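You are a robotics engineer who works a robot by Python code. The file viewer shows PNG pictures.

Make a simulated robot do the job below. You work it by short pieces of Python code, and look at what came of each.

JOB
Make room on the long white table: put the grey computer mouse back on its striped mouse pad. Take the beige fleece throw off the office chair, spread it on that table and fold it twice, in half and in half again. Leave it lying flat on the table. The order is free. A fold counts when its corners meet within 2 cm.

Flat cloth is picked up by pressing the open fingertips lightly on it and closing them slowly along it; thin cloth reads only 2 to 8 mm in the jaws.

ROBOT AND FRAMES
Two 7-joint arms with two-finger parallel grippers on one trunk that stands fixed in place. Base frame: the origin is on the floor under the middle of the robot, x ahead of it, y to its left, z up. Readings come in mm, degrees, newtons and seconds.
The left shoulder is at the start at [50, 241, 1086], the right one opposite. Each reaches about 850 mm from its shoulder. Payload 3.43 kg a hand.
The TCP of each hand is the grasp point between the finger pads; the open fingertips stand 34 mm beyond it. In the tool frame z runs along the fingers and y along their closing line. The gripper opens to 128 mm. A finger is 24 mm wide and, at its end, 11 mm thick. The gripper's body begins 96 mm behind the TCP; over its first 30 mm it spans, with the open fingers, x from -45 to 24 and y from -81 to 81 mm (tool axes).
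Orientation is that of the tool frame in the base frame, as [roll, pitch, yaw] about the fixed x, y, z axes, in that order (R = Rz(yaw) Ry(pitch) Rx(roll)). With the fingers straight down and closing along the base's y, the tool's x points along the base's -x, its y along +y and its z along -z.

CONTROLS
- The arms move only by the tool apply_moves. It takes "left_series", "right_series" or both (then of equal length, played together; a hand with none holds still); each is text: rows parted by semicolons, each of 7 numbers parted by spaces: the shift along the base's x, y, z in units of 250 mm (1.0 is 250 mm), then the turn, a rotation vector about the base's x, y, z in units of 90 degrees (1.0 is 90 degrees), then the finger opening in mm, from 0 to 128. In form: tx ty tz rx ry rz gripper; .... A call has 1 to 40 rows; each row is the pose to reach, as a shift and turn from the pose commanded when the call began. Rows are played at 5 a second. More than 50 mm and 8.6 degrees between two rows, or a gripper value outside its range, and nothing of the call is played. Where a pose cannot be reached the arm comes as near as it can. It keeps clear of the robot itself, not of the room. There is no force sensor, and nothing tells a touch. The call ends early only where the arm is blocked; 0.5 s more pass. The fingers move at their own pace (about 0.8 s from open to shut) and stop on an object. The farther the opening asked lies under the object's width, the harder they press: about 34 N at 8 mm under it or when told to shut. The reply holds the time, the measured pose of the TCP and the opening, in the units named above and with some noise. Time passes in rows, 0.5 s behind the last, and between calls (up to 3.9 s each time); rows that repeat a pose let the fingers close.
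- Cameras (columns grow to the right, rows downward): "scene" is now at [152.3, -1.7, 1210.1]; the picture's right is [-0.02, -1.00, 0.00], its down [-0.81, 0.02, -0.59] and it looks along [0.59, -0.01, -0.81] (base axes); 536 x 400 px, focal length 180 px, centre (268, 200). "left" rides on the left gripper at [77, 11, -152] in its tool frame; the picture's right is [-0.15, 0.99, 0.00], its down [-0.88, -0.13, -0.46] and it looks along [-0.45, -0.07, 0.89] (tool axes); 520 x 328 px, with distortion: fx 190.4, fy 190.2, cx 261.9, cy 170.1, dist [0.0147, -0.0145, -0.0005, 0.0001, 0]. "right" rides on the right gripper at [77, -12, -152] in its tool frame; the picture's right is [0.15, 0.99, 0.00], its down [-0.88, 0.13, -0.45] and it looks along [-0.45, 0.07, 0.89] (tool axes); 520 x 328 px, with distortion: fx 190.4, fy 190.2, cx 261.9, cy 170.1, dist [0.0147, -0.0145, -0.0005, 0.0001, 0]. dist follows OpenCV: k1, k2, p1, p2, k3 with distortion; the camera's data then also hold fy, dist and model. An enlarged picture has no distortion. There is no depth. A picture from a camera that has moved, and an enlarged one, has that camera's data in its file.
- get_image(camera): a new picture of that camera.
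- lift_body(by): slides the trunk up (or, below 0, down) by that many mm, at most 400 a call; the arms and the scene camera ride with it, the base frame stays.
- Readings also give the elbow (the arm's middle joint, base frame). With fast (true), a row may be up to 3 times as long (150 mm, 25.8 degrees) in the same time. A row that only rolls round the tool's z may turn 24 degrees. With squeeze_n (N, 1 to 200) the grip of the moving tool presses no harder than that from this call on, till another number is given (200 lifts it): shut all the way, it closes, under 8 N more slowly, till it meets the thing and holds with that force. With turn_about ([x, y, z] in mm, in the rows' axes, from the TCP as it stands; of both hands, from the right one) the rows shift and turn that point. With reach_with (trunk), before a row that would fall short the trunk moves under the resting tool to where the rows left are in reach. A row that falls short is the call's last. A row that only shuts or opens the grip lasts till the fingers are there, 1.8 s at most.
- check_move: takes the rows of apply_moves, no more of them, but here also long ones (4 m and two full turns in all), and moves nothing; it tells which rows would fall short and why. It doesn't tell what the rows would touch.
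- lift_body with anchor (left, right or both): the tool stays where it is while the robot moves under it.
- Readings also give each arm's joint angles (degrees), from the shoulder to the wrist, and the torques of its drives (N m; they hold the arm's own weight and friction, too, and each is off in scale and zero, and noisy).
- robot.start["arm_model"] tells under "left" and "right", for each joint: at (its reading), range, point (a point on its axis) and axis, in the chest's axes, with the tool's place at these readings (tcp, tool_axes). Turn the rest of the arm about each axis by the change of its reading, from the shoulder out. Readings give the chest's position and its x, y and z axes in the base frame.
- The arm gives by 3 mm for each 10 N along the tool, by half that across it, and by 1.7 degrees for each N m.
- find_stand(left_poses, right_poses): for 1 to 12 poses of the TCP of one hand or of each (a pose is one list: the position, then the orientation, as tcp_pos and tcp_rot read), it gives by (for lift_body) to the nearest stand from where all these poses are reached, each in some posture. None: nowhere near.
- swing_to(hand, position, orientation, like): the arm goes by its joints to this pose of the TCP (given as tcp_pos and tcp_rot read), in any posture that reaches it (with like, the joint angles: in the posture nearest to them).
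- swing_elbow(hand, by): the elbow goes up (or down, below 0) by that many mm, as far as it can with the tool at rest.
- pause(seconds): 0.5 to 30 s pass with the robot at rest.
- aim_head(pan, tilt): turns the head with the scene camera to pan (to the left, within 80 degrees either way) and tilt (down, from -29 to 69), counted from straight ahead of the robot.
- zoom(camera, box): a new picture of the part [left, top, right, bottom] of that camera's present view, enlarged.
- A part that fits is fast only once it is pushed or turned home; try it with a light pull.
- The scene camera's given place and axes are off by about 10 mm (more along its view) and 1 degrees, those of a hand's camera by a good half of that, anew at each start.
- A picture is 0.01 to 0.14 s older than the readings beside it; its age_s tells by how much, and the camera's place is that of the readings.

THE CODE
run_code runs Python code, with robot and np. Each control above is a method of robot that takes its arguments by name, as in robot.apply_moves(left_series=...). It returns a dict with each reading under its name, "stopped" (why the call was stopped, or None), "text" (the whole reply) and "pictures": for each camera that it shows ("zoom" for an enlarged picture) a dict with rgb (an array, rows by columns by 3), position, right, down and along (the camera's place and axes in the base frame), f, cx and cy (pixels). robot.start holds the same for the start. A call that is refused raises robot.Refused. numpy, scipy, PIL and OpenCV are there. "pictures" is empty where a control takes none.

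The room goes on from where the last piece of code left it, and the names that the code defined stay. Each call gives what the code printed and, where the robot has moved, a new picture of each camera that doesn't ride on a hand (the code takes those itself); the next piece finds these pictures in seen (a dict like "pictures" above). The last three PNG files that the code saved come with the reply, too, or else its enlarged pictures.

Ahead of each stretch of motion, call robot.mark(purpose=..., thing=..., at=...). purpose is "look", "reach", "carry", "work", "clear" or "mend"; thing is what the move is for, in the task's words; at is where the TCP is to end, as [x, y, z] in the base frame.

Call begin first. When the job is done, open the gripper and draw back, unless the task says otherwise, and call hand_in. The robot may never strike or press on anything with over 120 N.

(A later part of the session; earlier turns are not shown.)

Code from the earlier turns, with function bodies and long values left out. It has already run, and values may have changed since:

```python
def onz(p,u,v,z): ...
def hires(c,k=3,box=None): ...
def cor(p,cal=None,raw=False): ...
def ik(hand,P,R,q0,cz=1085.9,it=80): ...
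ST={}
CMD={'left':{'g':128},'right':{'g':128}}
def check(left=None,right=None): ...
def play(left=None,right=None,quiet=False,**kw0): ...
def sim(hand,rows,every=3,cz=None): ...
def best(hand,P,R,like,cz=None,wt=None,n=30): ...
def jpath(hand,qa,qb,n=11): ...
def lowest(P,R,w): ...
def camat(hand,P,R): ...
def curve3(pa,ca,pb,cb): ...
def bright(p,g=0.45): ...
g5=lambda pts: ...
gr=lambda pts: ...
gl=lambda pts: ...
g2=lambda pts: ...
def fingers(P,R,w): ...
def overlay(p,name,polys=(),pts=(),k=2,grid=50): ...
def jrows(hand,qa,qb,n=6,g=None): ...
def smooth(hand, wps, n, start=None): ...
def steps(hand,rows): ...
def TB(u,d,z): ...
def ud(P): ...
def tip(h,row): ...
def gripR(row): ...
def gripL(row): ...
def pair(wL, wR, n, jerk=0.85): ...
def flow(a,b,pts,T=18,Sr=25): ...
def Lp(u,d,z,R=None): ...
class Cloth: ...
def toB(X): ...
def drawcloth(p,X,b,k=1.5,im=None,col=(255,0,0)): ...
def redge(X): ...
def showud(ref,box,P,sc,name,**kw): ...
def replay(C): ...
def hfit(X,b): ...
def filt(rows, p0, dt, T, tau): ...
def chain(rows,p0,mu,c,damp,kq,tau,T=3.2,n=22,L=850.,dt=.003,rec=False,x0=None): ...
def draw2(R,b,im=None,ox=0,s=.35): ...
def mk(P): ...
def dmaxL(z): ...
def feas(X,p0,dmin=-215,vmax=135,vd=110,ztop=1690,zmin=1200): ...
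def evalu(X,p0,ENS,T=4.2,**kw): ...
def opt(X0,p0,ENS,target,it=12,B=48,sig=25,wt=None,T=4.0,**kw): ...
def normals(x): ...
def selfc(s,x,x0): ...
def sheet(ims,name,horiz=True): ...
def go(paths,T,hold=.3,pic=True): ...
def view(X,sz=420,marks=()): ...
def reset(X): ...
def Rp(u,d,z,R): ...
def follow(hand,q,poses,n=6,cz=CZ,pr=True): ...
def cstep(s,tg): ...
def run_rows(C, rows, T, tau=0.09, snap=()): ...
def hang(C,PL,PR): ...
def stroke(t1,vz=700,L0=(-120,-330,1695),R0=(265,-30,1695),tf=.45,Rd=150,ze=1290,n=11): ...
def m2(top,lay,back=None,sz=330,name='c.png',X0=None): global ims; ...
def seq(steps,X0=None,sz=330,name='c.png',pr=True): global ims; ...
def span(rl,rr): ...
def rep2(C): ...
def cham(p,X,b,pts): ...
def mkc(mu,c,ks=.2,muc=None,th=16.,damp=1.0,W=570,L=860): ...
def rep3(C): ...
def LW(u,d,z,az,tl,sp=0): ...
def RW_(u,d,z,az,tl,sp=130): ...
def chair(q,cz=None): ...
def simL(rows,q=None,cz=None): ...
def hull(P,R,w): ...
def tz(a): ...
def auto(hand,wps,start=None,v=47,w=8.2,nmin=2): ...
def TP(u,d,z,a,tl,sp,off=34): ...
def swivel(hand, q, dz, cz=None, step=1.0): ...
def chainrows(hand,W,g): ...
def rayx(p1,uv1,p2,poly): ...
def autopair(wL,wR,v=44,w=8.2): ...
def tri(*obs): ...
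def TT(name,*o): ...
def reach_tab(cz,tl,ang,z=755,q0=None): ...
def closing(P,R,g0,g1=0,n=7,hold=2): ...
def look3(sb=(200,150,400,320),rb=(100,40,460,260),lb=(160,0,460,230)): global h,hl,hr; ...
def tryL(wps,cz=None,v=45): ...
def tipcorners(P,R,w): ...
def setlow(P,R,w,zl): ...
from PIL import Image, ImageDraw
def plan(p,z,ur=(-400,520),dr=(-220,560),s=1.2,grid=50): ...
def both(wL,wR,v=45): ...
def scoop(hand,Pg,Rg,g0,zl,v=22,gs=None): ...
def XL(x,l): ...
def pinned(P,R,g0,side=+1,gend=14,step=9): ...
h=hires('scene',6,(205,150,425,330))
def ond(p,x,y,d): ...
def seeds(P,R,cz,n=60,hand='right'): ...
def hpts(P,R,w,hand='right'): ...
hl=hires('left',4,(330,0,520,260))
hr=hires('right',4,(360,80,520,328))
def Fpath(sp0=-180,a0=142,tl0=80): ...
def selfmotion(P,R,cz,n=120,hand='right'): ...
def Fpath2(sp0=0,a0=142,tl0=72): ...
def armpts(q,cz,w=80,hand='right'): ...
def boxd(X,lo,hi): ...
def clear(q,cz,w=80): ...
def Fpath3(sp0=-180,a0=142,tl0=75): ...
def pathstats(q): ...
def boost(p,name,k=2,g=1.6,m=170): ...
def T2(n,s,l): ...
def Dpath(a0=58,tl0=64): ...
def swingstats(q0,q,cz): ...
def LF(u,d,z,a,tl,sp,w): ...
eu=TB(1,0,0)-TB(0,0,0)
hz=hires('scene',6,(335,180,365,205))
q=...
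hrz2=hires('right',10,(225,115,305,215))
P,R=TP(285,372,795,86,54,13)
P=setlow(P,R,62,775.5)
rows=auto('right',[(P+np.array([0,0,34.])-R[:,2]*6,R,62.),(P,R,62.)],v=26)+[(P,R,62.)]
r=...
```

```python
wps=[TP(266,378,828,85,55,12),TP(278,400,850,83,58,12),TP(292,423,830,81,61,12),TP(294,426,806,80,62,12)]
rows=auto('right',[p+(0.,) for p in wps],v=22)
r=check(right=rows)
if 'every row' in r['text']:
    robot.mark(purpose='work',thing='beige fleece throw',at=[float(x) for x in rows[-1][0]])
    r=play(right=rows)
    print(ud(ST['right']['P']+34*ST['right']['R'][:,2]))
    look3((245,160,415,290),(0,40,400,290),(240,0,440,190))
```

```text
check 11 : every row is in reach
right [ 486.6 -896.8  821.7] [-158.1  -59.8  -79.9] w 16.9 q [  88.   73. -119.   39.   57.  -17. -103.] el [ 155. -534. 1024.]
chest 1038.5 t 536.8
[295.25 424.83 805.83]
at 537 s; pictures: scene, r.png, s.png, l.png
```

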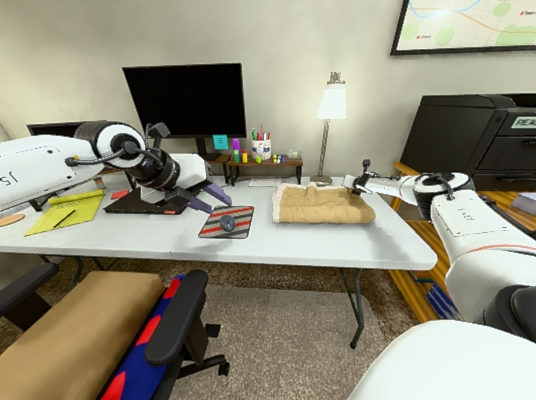

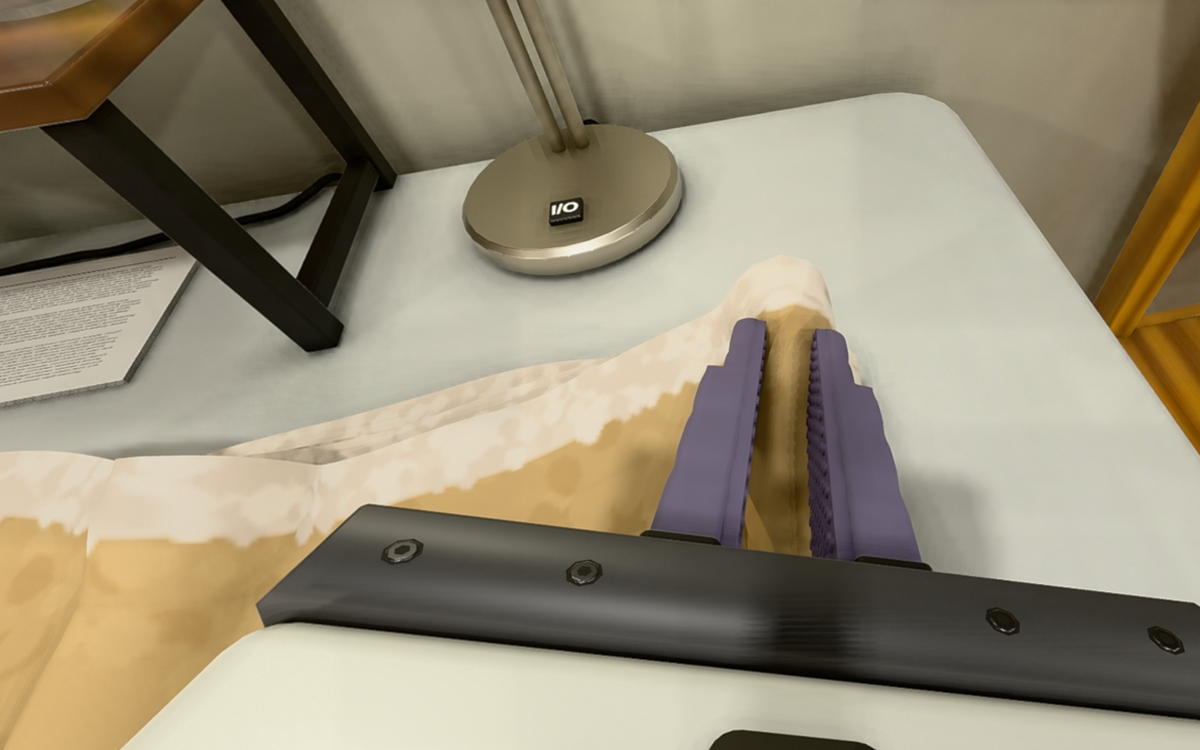

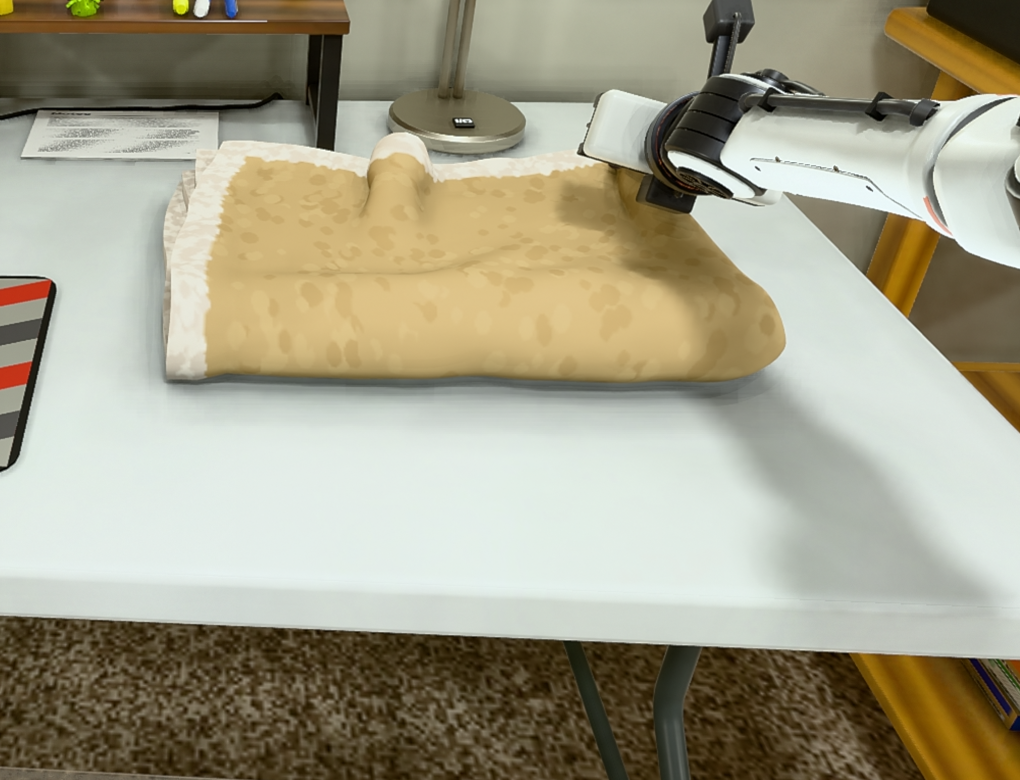

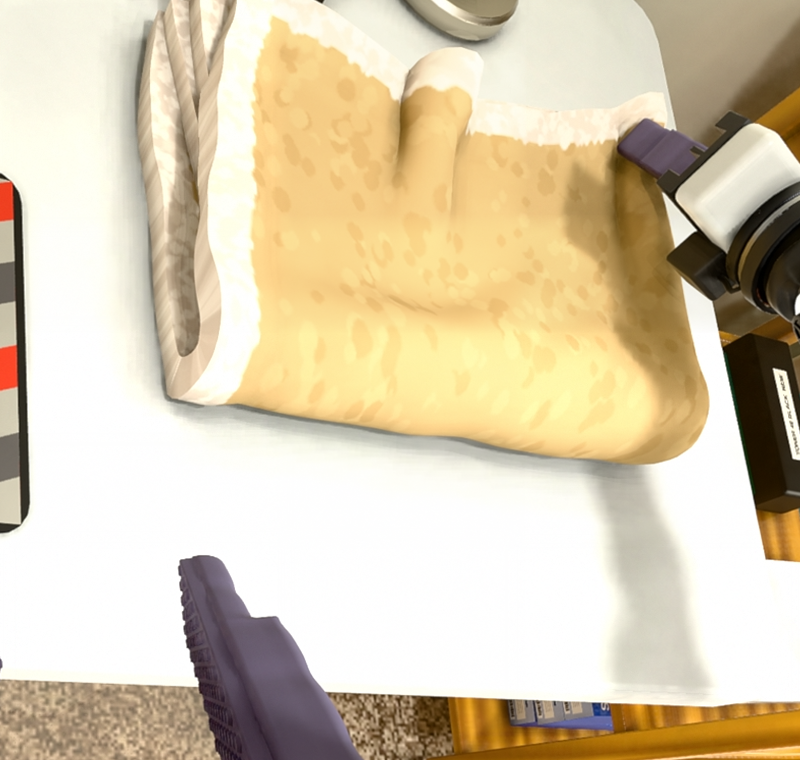

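```python
P,R=TP(294,426,796,80,62,12)
rows=[(P,R,0.)]
for g in (26,38,50,62):
    rows.append((P+R[:,1]*(g-17)/2+np.array([0,0,(g-17)*0.1]),R,float(g)))
Pe=rows[-1][0]; print(tipcorners(P,R,17)[:,2].min(),tipcorners(Pe,R,62)[:,2].min())
rows+=[rows[-1]]
rows+=auto('right',[(Pe+np.array([0,0,36.])-R[:,2]*10,R,62.),TP(270,345,900,84,52,4)+(62.,)],start=rows[-1],v=34)
r=check(right=rows)
if 'every row' in r['text']:
    robot.mark(purpose='clear',thing='beige fleece throw',at=[float(x) for x in rows[-1][0]])
    r=play(right=rows)
    look3((245,160,415,290),(0,40,400,290),(240,0,440,190))
```

```text
782.0564481904282 778.2955674783636
check 14 : every row is in reach
right [ 448.1 -825.8  920.4] [-174.3  -51.9  -58. ] w 61.7 q [ 110.   92. -104.   70.   58.  -51. -138.] el [  59. -552. 1038.]
chest 1038.5 t 540.0
at 540 s; pictures: scene, r.png, s.png, l.png
```

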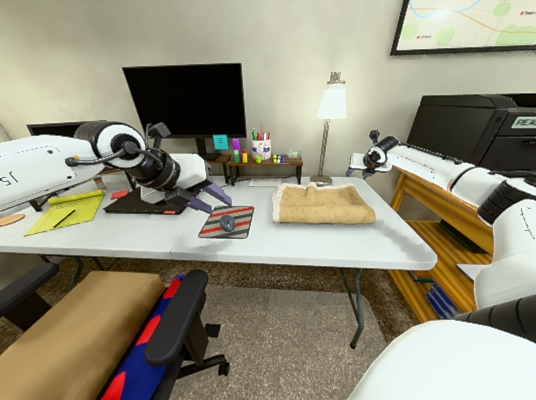

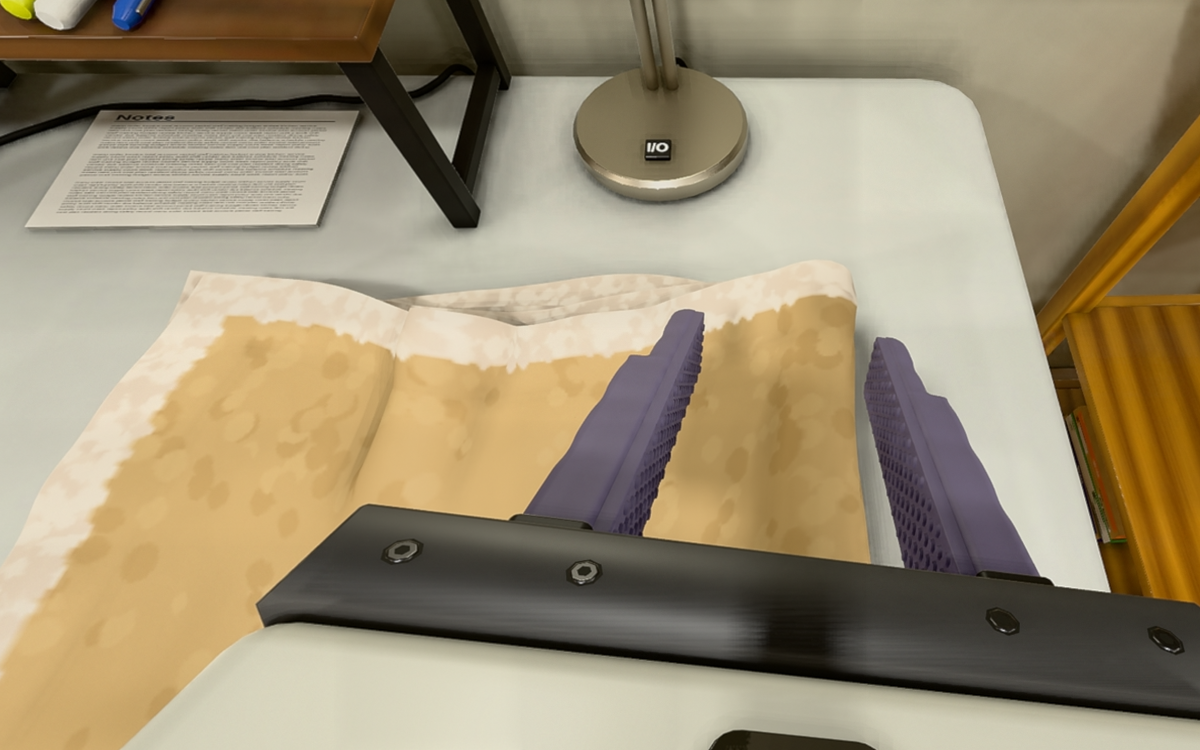

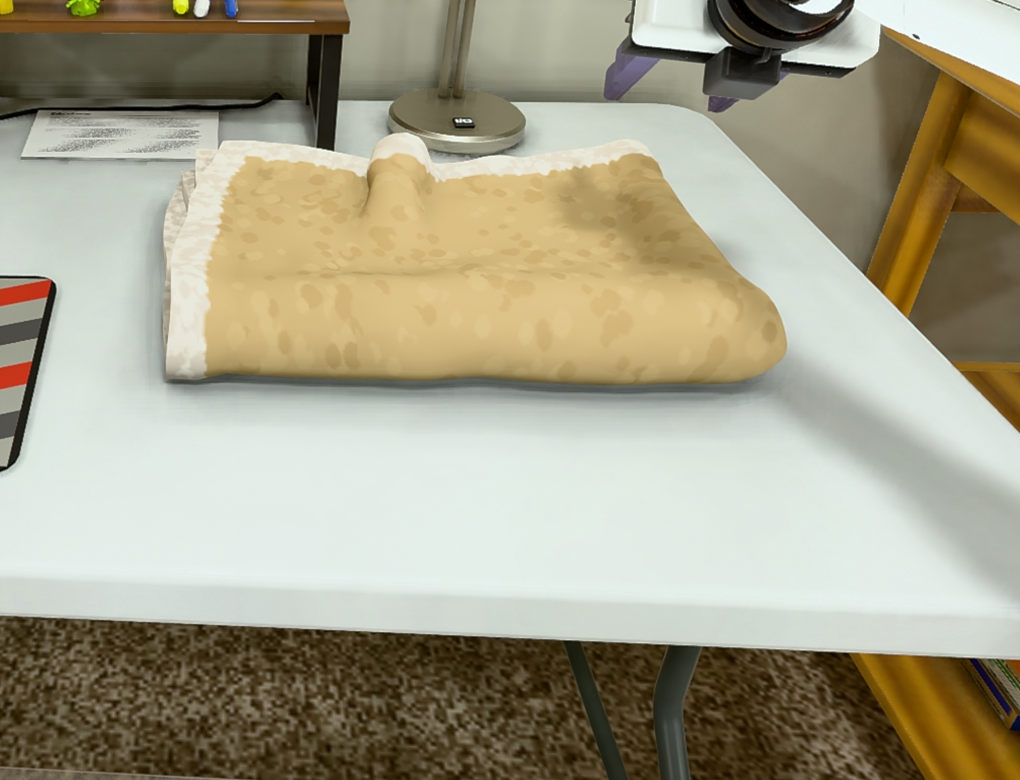

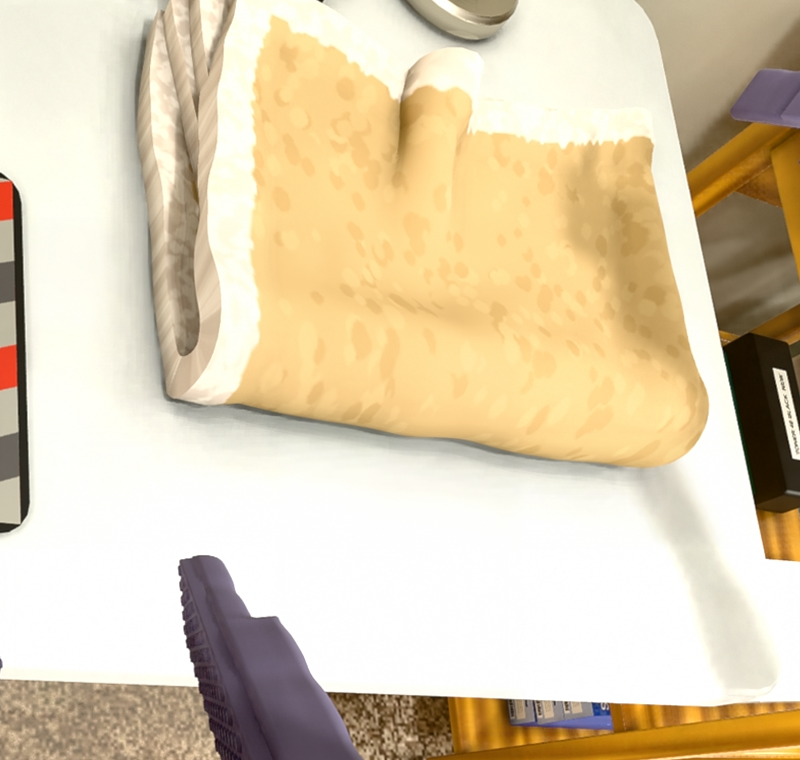

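```python
TT('F',(hr,846,267),(h,643,144),(hl,651,109))
TT('F band',(hr,855,303),(h,655,160),(hl,652,138))
TT('F spot',(hr,822,305),(h,630,160),(hl,630,143))
TT('C',(hr,190,270),(h,219,142))
TT('C band',(hr,225,317),(h,246,157),(hl,274,16))
TT('hump',(h,400,153),(hl,440,87),(hr,430,358))
TT('bulge a',(h,312,296),(hl,365,345))
TT('bulge b',(h,430,312),(hl,485,375))
TT('bulge c',(h,615,322),(hl,600,420))
hrz2=hires('right',10,(235,105,305,185)); hrz2['cam']='right'; boost(hrz2,'r.png',1,2.2,170)
hlz=hires('left',6,(268,0,368,110)); hlz['cam']='left'
a=hlz['rgb'].astype(float)/255
Image.fromarray((np.clip(a,0,1)**2.5*255).astype(np.uint8)).resize((1000,1100),Image.BICUBIC).save('l.png')
```

```text
F [315. 461. 802.] [6.1 1.4 5.6]
F band [318. 438. 797.] [7.  1.2 6.5]
F spot [298. 436. 795.] [5.3 3.2 2.2]
C [-60. 458. 803.] [1.7 1.7]
C band [-34. 428. 801.] [0.4 1.4 1.2]
hump [ 89. 396. 816.] [5.2 4.9 4.9]
bulge a [  5. 192. 808.] [0.4 0.4]
bulge b [ 84. 180. 812.] [6.1 6.1]
bulge c [203. 180. 800.] [0. 0.]
at 540 s; pictures: r.png, l.png
```

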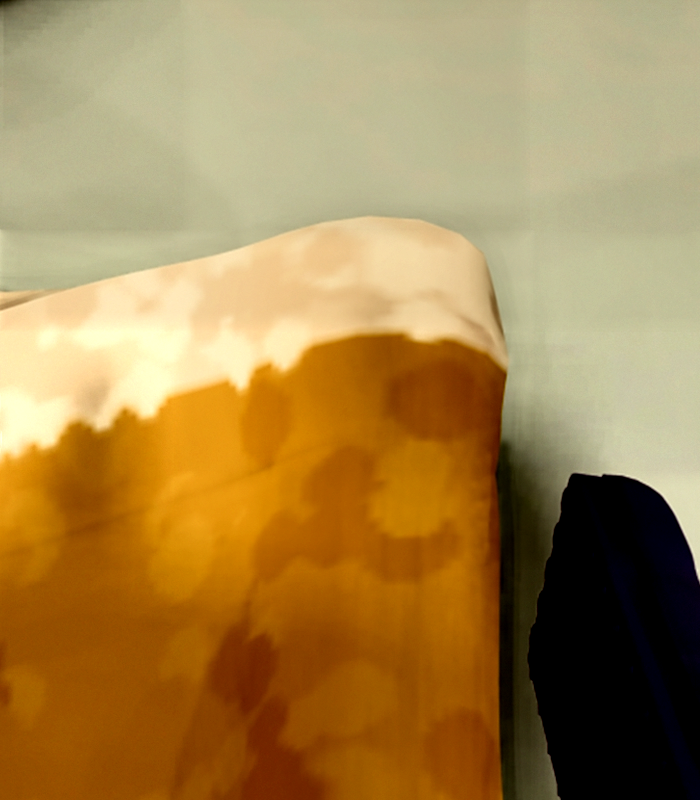

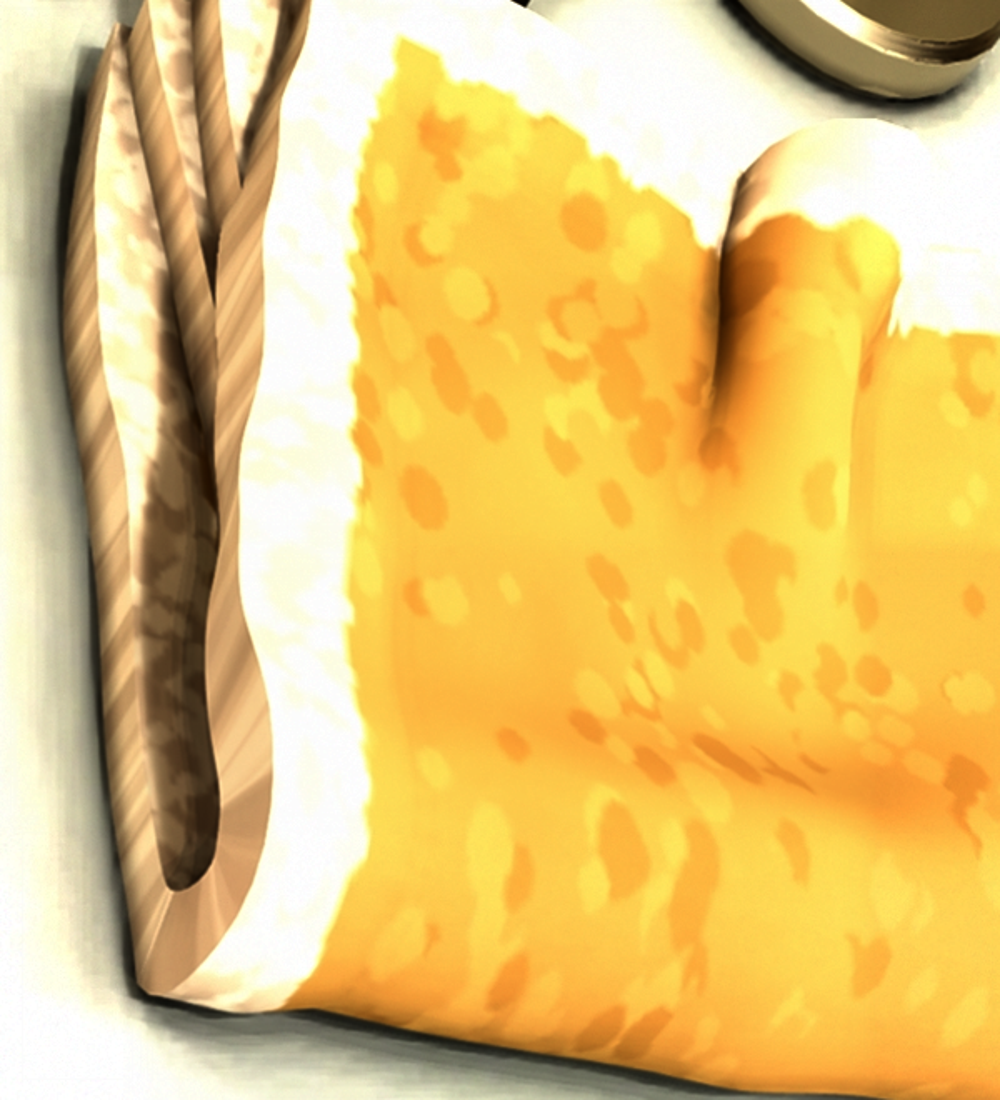

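```python
print('F by hand camera',ud(onz(cor(hr),846,267,792)).round(),ud(onz(cor(hr),855,303,790)).round())
rows=auto('right',[TP(110,345,915,91,54,-6)+(58.,),TP(-48,385,870,99,57,-16)+(58.,)],v=44)
r=check(right=rows)
if 'every row' in r['text']:
    robot.mark(purpose='reach',thing='beige fleece throw',at=[float(x) for x in TP(-54,420,795,100,60,-17)[0]])
    r=play(right=rows)
    look3((245,160,415,290),(150,60,450,260),(240,0,440,190))
```

```text
F by hand camera [320. 462. 792.] [323. 436. 790.]
check 14 : every row is in reach
right [ 694.2 -633.3  886.9] [157.6 -53.8  -8.9] w 58.0 q [  99.   56. -112.   56.   55.  -39. -135.] el [ 239. -485. 1062.]
chest 1038.6 t 543.3
at 543 s; pictures: scene, r.png, s.png, l.png
```

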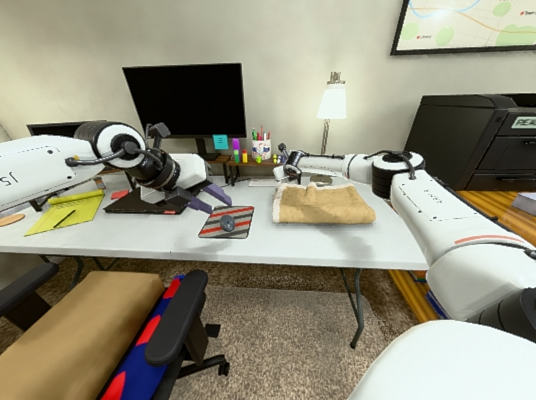

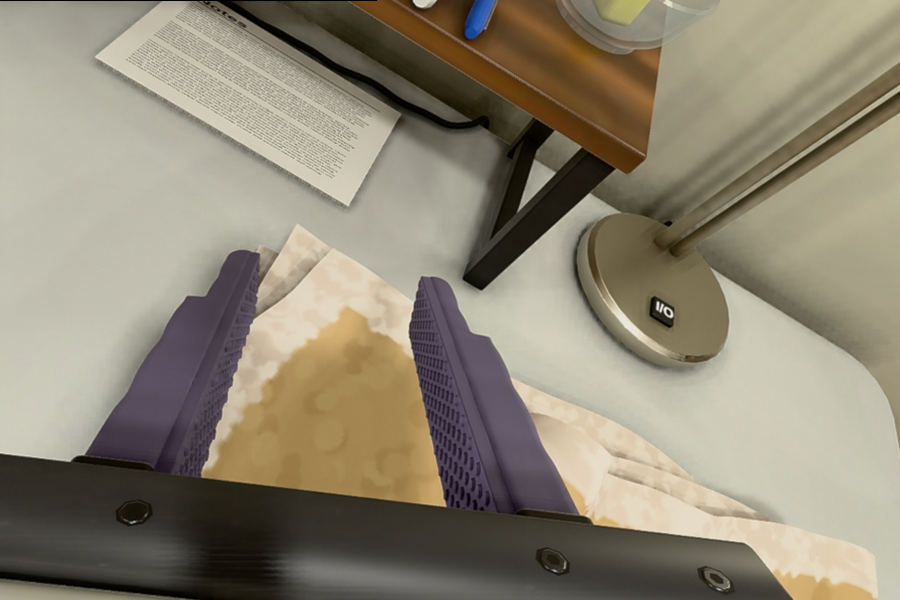

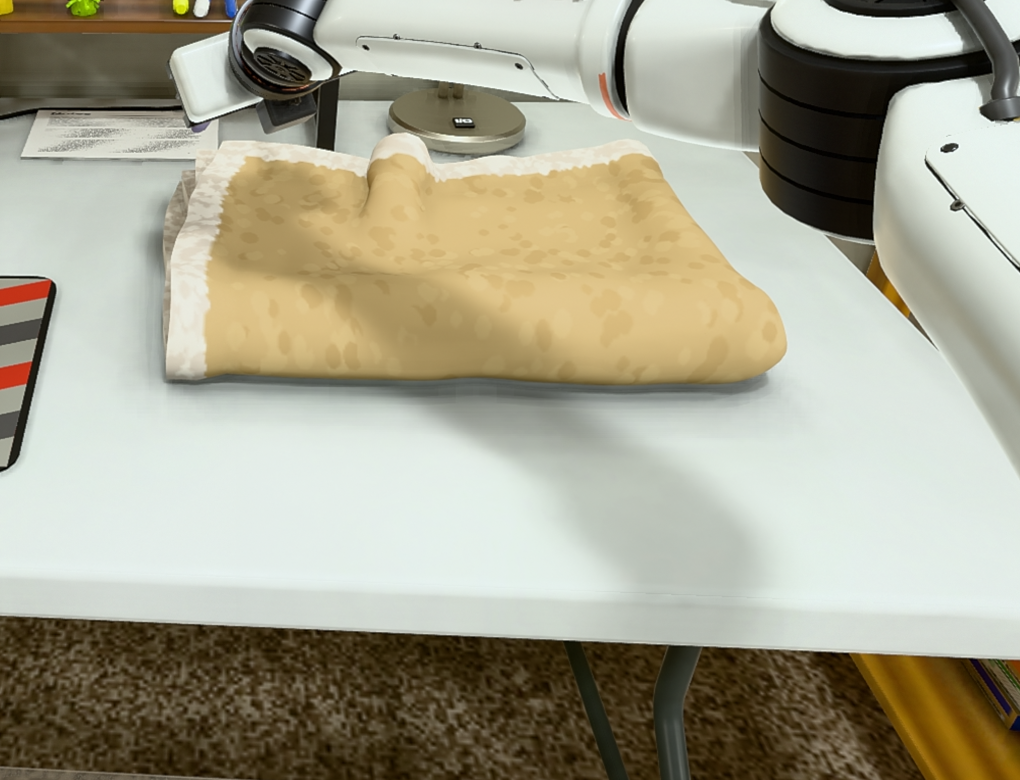

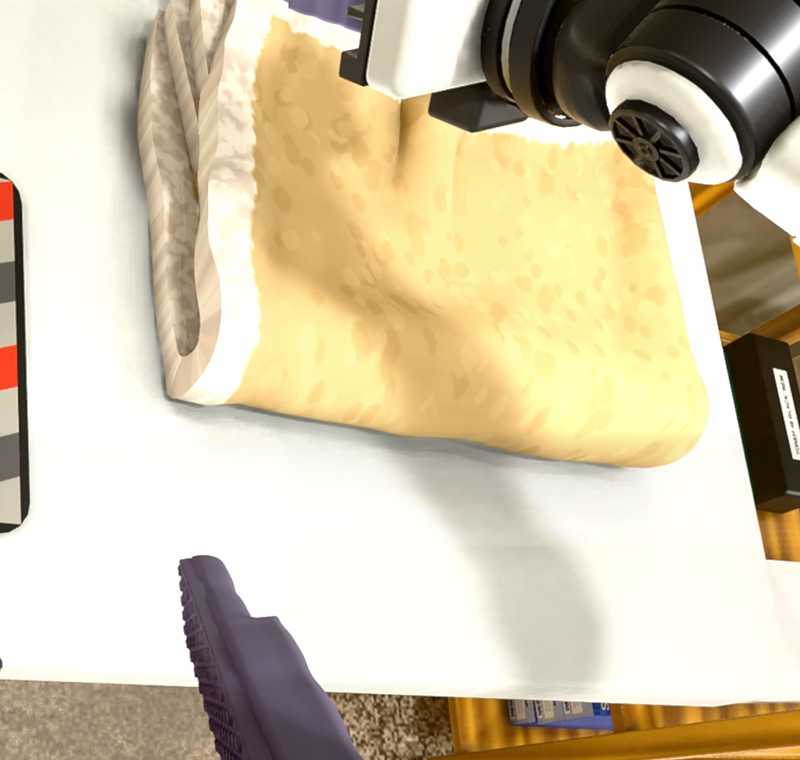

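```python
print('D',ud(onz(cor(hr),297,224,788)).round(),'C',ud(onz(cor(hr),332,249,802)).round(),'A',ud(onz(cor(hr),260,245,773)).round())
for (x,y) in [(275,262),(262,285)]: print('D edge',ud(onz(cor(hr),x,y,788)).round())
for (x,y) in [(300,280),(275,303),(255,316)]: print('C edge',ud(onz(cor(hr),x,y,801)).round())
P,R=TP(-57,421,792,98,60,-17); P=setlow(P,R,58,776.5); print(ud(tipcorners(P,R,58)).round())
H=ud(hpts(P,R,58))[32:]; print(H[np.argsort(H[:,2])[:6]].round())
overlay(hr,'o.png',fingers(P,R,58),(),1,0)
r=check(right=[(P,R,58.),(P+R[:,1]*20,R,20.)])
```

```text
D [-79. 471. 788.] C [-55. 456. 802.] A [-91. 456. 773.]
D edge [-78. 440. 788.]
D edge [-77. 423. 788.]
C edge [-61. 429. 801.]
C edge [-66. 409. 801.]
C edge [-71. 397. 801.]
[[-80. 408. 779.]
 [-90. 405. 776.]
 [-26. 424. 794.]
 [-16. 427. 797.]
 [-88. 418. 799.]
 [-98. 415. 796.]
 [-34. 434. 814.]
 [-24. 437. 817.]]
[[-100.  268.  804.]
 [ -75.  275.  811.]
 [ -50.  283.  817.]
 [ -97.  240.  820.]
 [ -25.  290.  824.]
 [ -71.  248.  827.]]
check 2 : every row is in reach
at 543 s; pictures: scene, o.png
```

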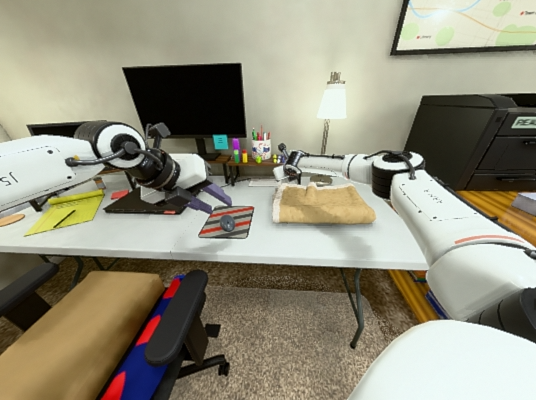

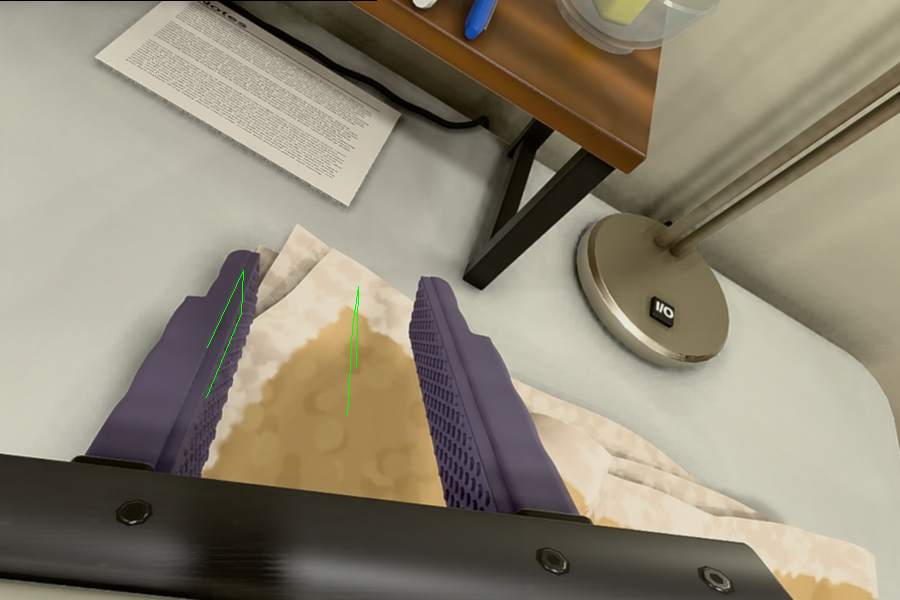

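```python
P,R=TP(-60,422,790,98,60,-17); P=setlow(P,R,60,773.5); print(ud(tipcorners(P,R,60)).round()[:4])
rows=auto('right',[(P+np.array([0,0,34.])-R[:,2]*6,R,60.),(P,R,60.)],v=24)+[(P,R,60.)]
for g in (52,44,36,28,20,0,0):
    gg=max(g,18); rows.append((P+R[:,1]*(60-gg)/2-np.array([0,0,min(60-gg,24)*0.16]),R,float(g)))
print(ud(tipcorners(rows[-1][0],R,18)).round()[:4])
r=check(right=rows)
if 'every row' in r['text']:
    r=play(right=rows)
    print(ud(ST['right']['P']+34*ST['right']['R'][:,2]))
    look3((245,160,415,290),(170,70,390,230),(260,0,380,110))
```

```text
[[-84. 408. 776.]
 [-94. 405. 774.]
 [-28. 425. 791.]
 [-18. 428. 794.]]
[[-45. 420. 783.]
 [-55. 417. 780.]
 [-28. 425. 788.]
 [-18. 428. 790.]]
check 15 : every row is in reach
right [ 720.5 -669.   813.8] [153.2 -55.7  -5.6] w 9.1 q [  83.   44. -109.   28.   61.  -23. -141.] el [ 289. -443. 1004.]
chest 1038.7 t 547.2
[-40.48 428.63 796.7 ]
at 547 s; pictures: scene, r.png, s.png, l.png
```

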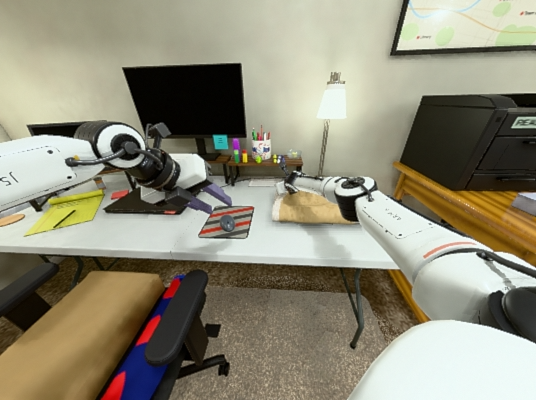

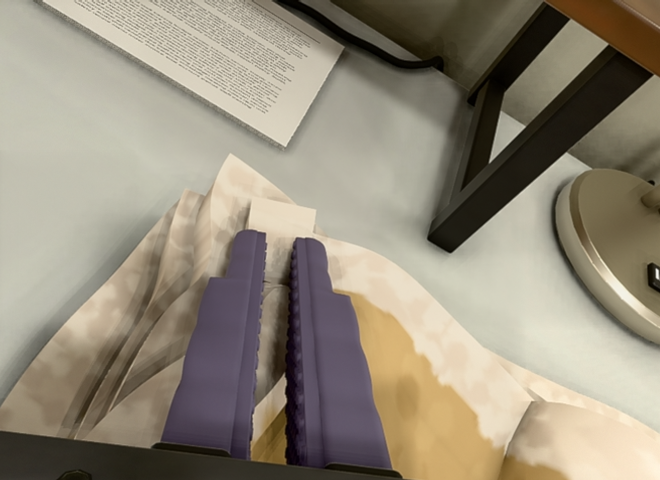

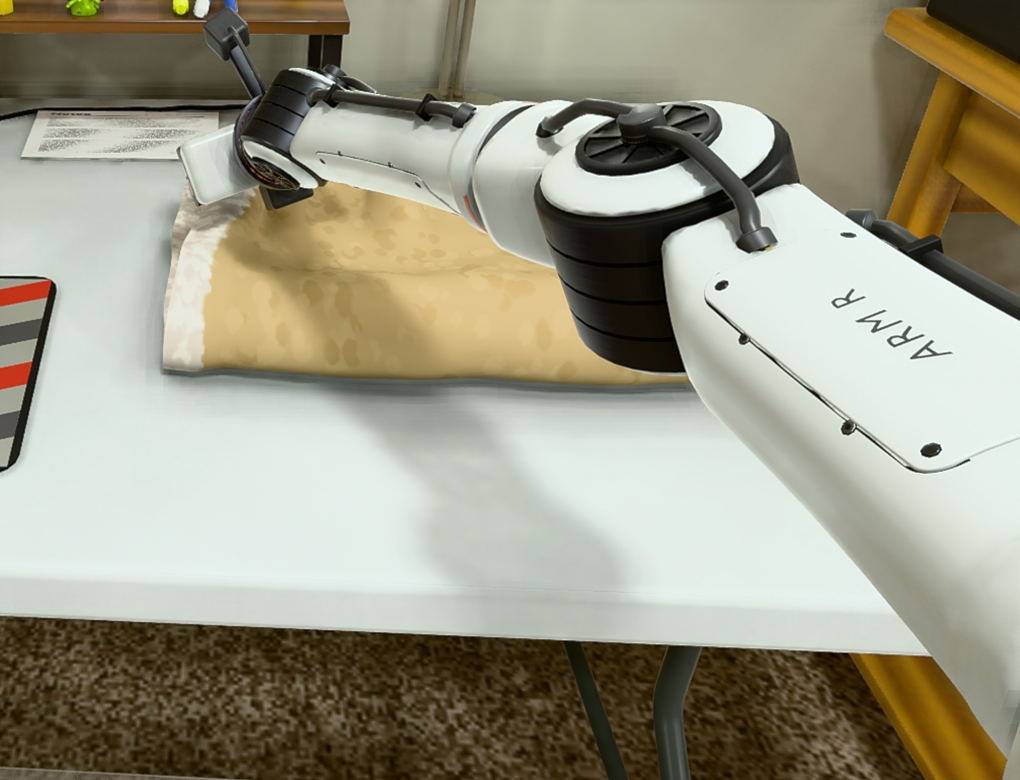

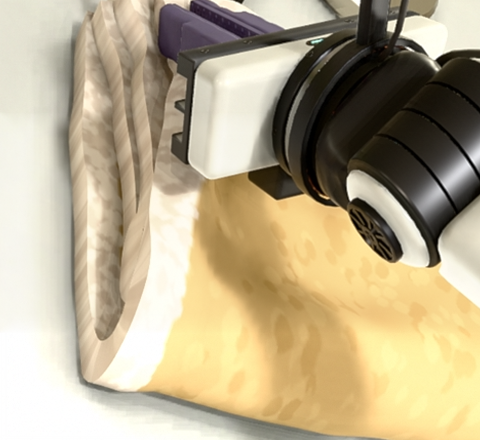

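```python
hrz=hires('right',14,(210,105,290,175)); hrz['cam']='right'; boost(hrz,'r.png',1,2.2,180)
print('D',ud(onz(cor(hr),230,153,788)).round(),ud(onz(cor(hr),230,153,795)).round(),'A',ud(onz(cor(hr),184,190,773)).round(),ud(onz(cor(hr),184,190,778)).round())
hlz=hires('left',6,(275,0,335,60)); hlz['cam']='left'
a=hlz['rgb'].astype(float)/255
Image.fromarray((np.clip(a,0,1)**2.0*255).astype(np.uint8)).resize((1080,1080),Image.BICUBIC).save('l.png')
```

```text
D [-76. 472. 788.] [-75. 465. 795.] A [-86. 455. 773.] [-85. 450. 778.]
at 547 s; pictures: r.png, l.png
```

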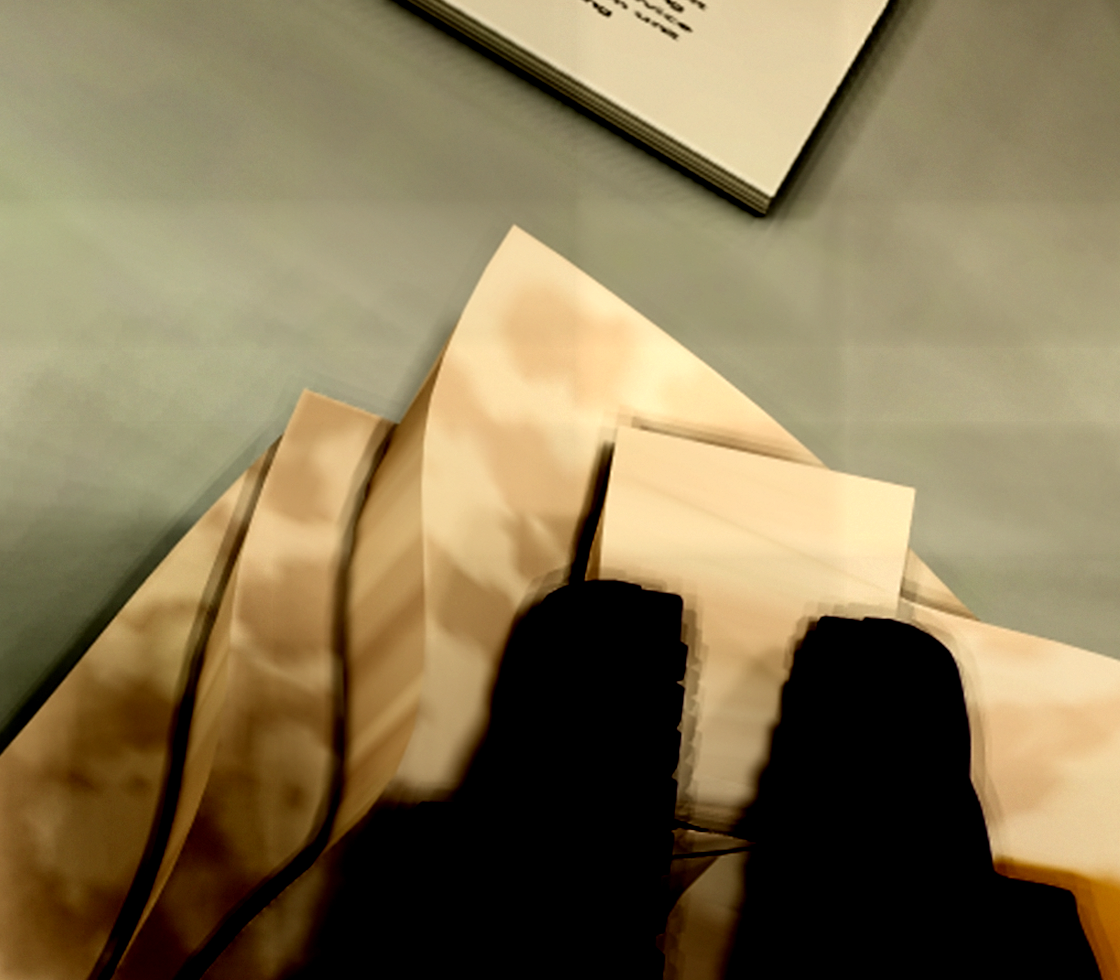

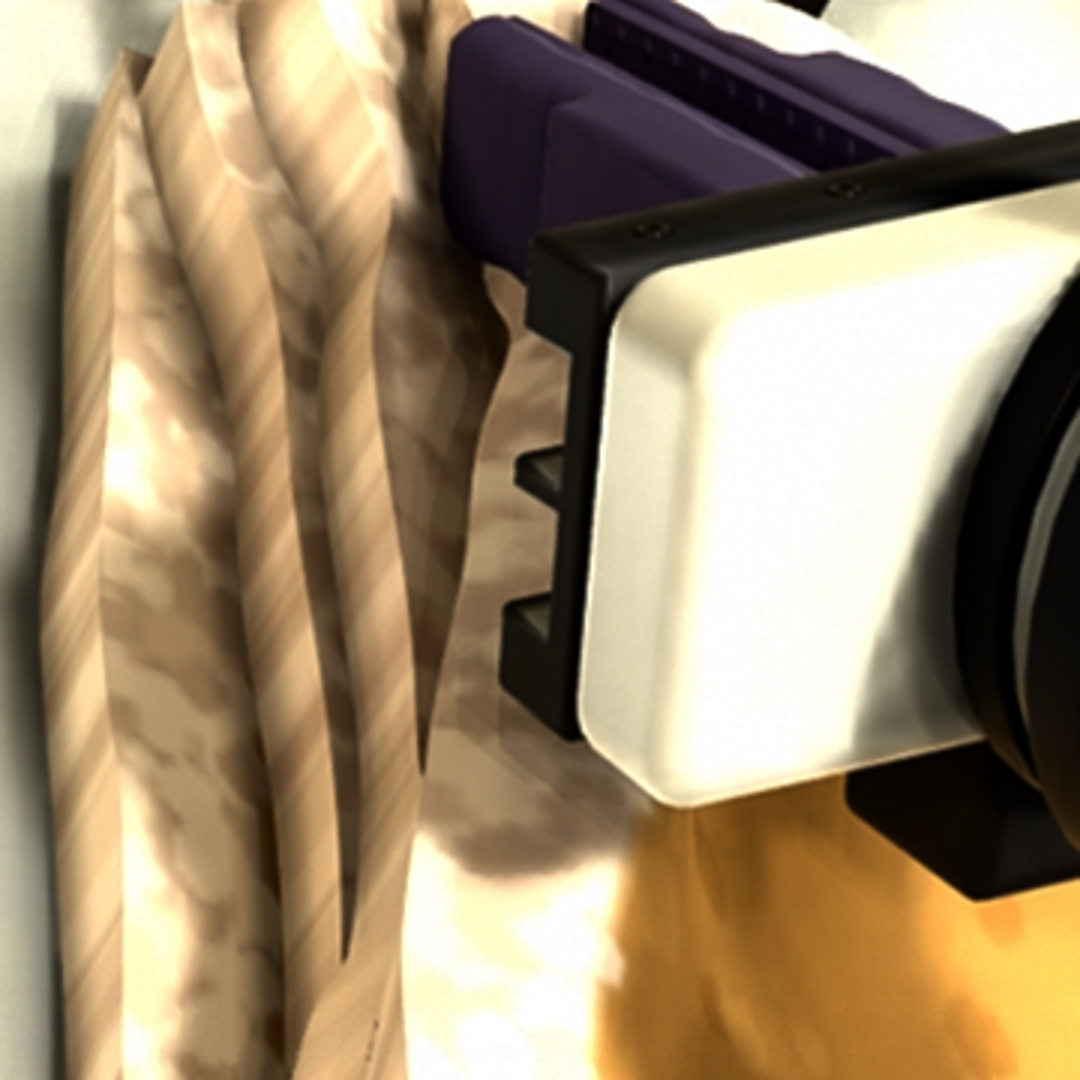

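```python
P0,R=CMD['right']['P'].copy(),CMD['right']['R']
ed=TB(0,1,0)-TB(0,0,0)
P=P0-eu*17-ed*13+np.array([0,0,2.])
rows=auto('right',[(P,R,0.)],v=7)
r=check(right=rows)
if 'every row' in r['text']:
    robot.mark(purpose='work',thing='beige fleece throw',at=[float(x) for x in rows[-1][0]])
    r=play(right=rows)
    print(ud(ST['right']['P']+34*ST['right']['R'][:,2]))
    hr=hires('right',6,(190,85,340,205)); hr['cam']='right'; boost(hr,'r.png',1,2.0,180)
    hlz=hires('left',6,(270,0,340,70)); hlz['cam']='left'
    a=hlz['rgb'].astype(float)/255
    Image.fromarray((np.clip(a,0,1)**2.0*255).astype(np.uint8)).resize((840,840),Image.BICUBIC).save('l.png')
```

```text
check 6 : every row is in reach
right [ 723.2 -646.9  814.5] [153.2 -55.7  -5.6] w 9.1 q [  85.   45. -110.   36.   52.  -27. -131.] el [ 281. -446. 1010.]
chest 1038.6 t 548.6
[-58.02 414.91 797.4 ]
at 549 s; pictures: scene, r.png, l.png
```

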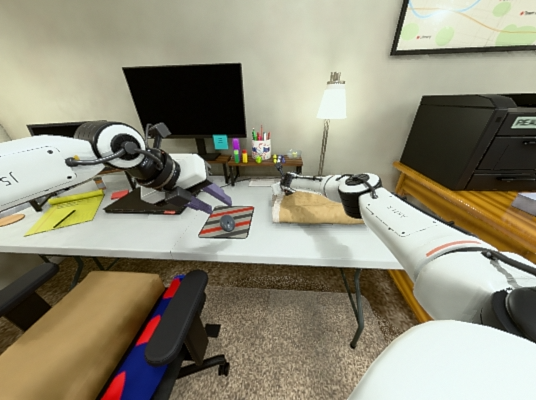

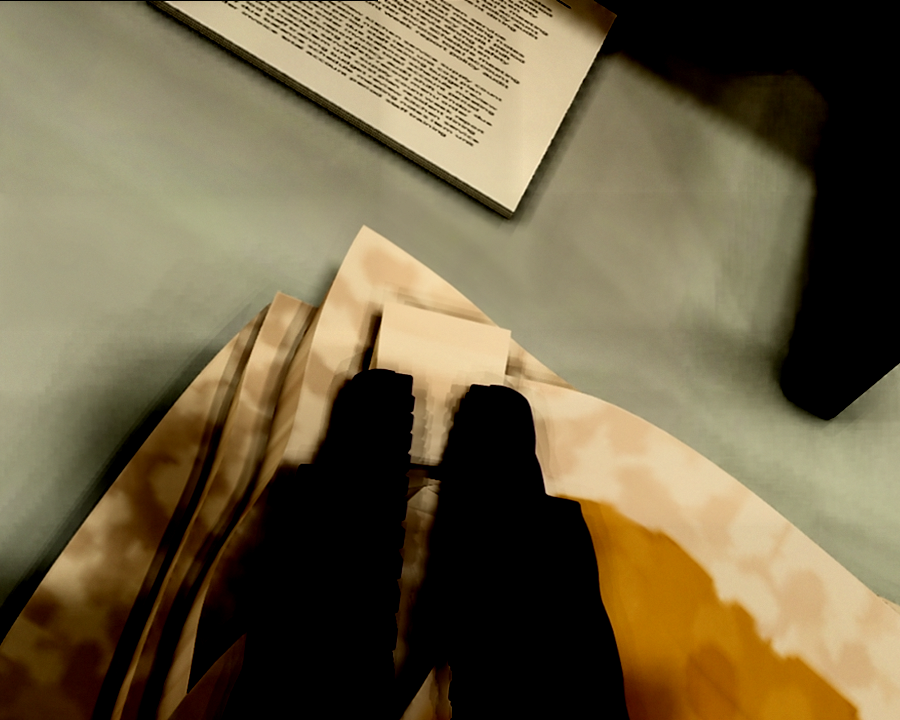

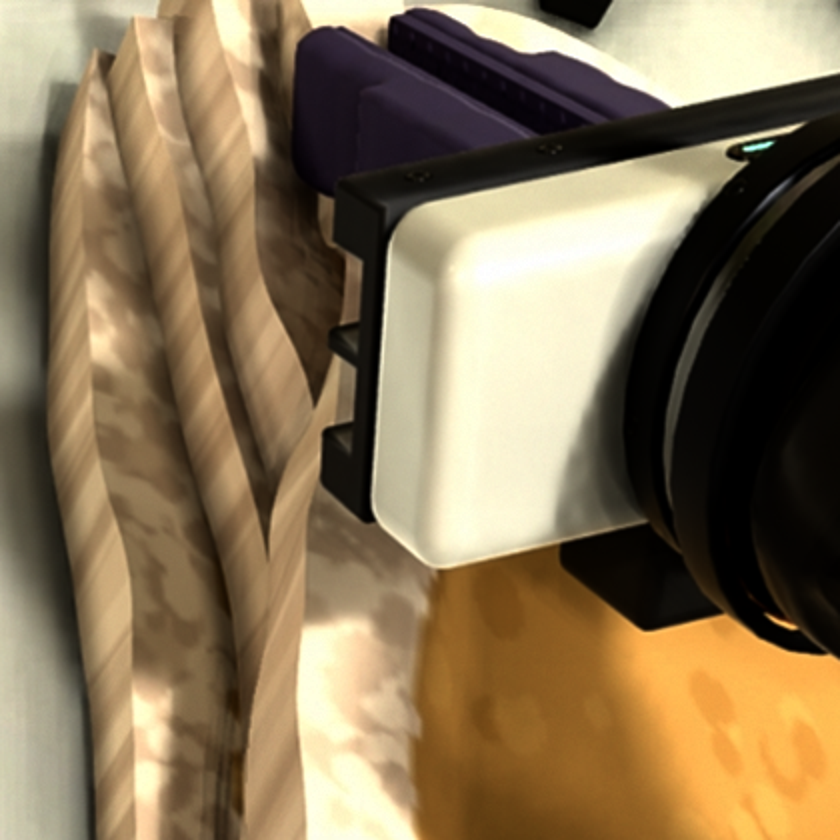

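```python
print('D',ud(onz(cor(hr),364,227,788)).round(),'A',ud(onz(cor(hr),277,291,773)).round())
TT('A',(hr,277,291),(hlz,136/2,17/2))
print('B',ud(onz(cor(hlz),97/2,50/2,758)).round(),'A',ud(onz(cor(hlz),136/2,17/2,773)).round(),'D bottom',ud(onz(cor(hlz),160/2,12/2,772)).round())
print('C tip',ud(onz(cor(hr),383,303,815)).round(),ud(onz(cor(hr),510,330,820)).round())
```

```text
D [-88. 462. 788.] A [-97. 447. 773.]
A [-97. 446. 775.] [0. 0.]
B [-99. 457. 758.] A [-96. 448. 773.] D bottom [-90. 453. 772.]
C tip [-75. 420. 815.] [-54. 425. 820.]
at 549 s; pictures: none, as the robot has not moved
```

```python
wps=[TP(-50,415,815,97,60,-18),TP(-5,412,824,93,60,-22),TP(38,410,818,90,60,-24)]
rows=auto('right',[p+(0.,) for p in wps],v=22)
P,R=wps[-1]
for g in (20,32,44,58):
    rows.append((P-R[:,1]*(g-9)/2+np.array([0,0,(g-9)*0.3]),R,float(g)))
rows+=[rows[-1]]
rows+=auto('right',[(rows[-1][0]+np.array([0,0,30.])-R[:,2]*8,R,58.),TP(-45,390,865,98,58,-6)+(60.,)],start=rows[-1],v=30)
r=check(right=rows)
print(min(tipcorners(*p)[:,2].min() for p in rows[8:]), min(ud(hpts(*p))[32:,2].min() for p in rows))
if 'every row' in r['text']:
    robot.mark(purpose='mend',thing='beige fleece throw',at=[float(x) for x in P])
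    r=play(right=rows)
    look3((245,160,415,290),(150,60,450,260),(240,0,440,190))
```

```text
check 19 : every row is in reach
800.4864019858253 807.010291171506
right [ 696.2 -639.   882.8] [170.8 -57.7 -26. ] w 59.9 q [  96.   56. -109.   55.   51.  -39. -124.] el [ 239. -485. 1056.]
chest 1038.9 t 552.9
at 553 s; pictures: scene, r.png, s.png, l.png
```

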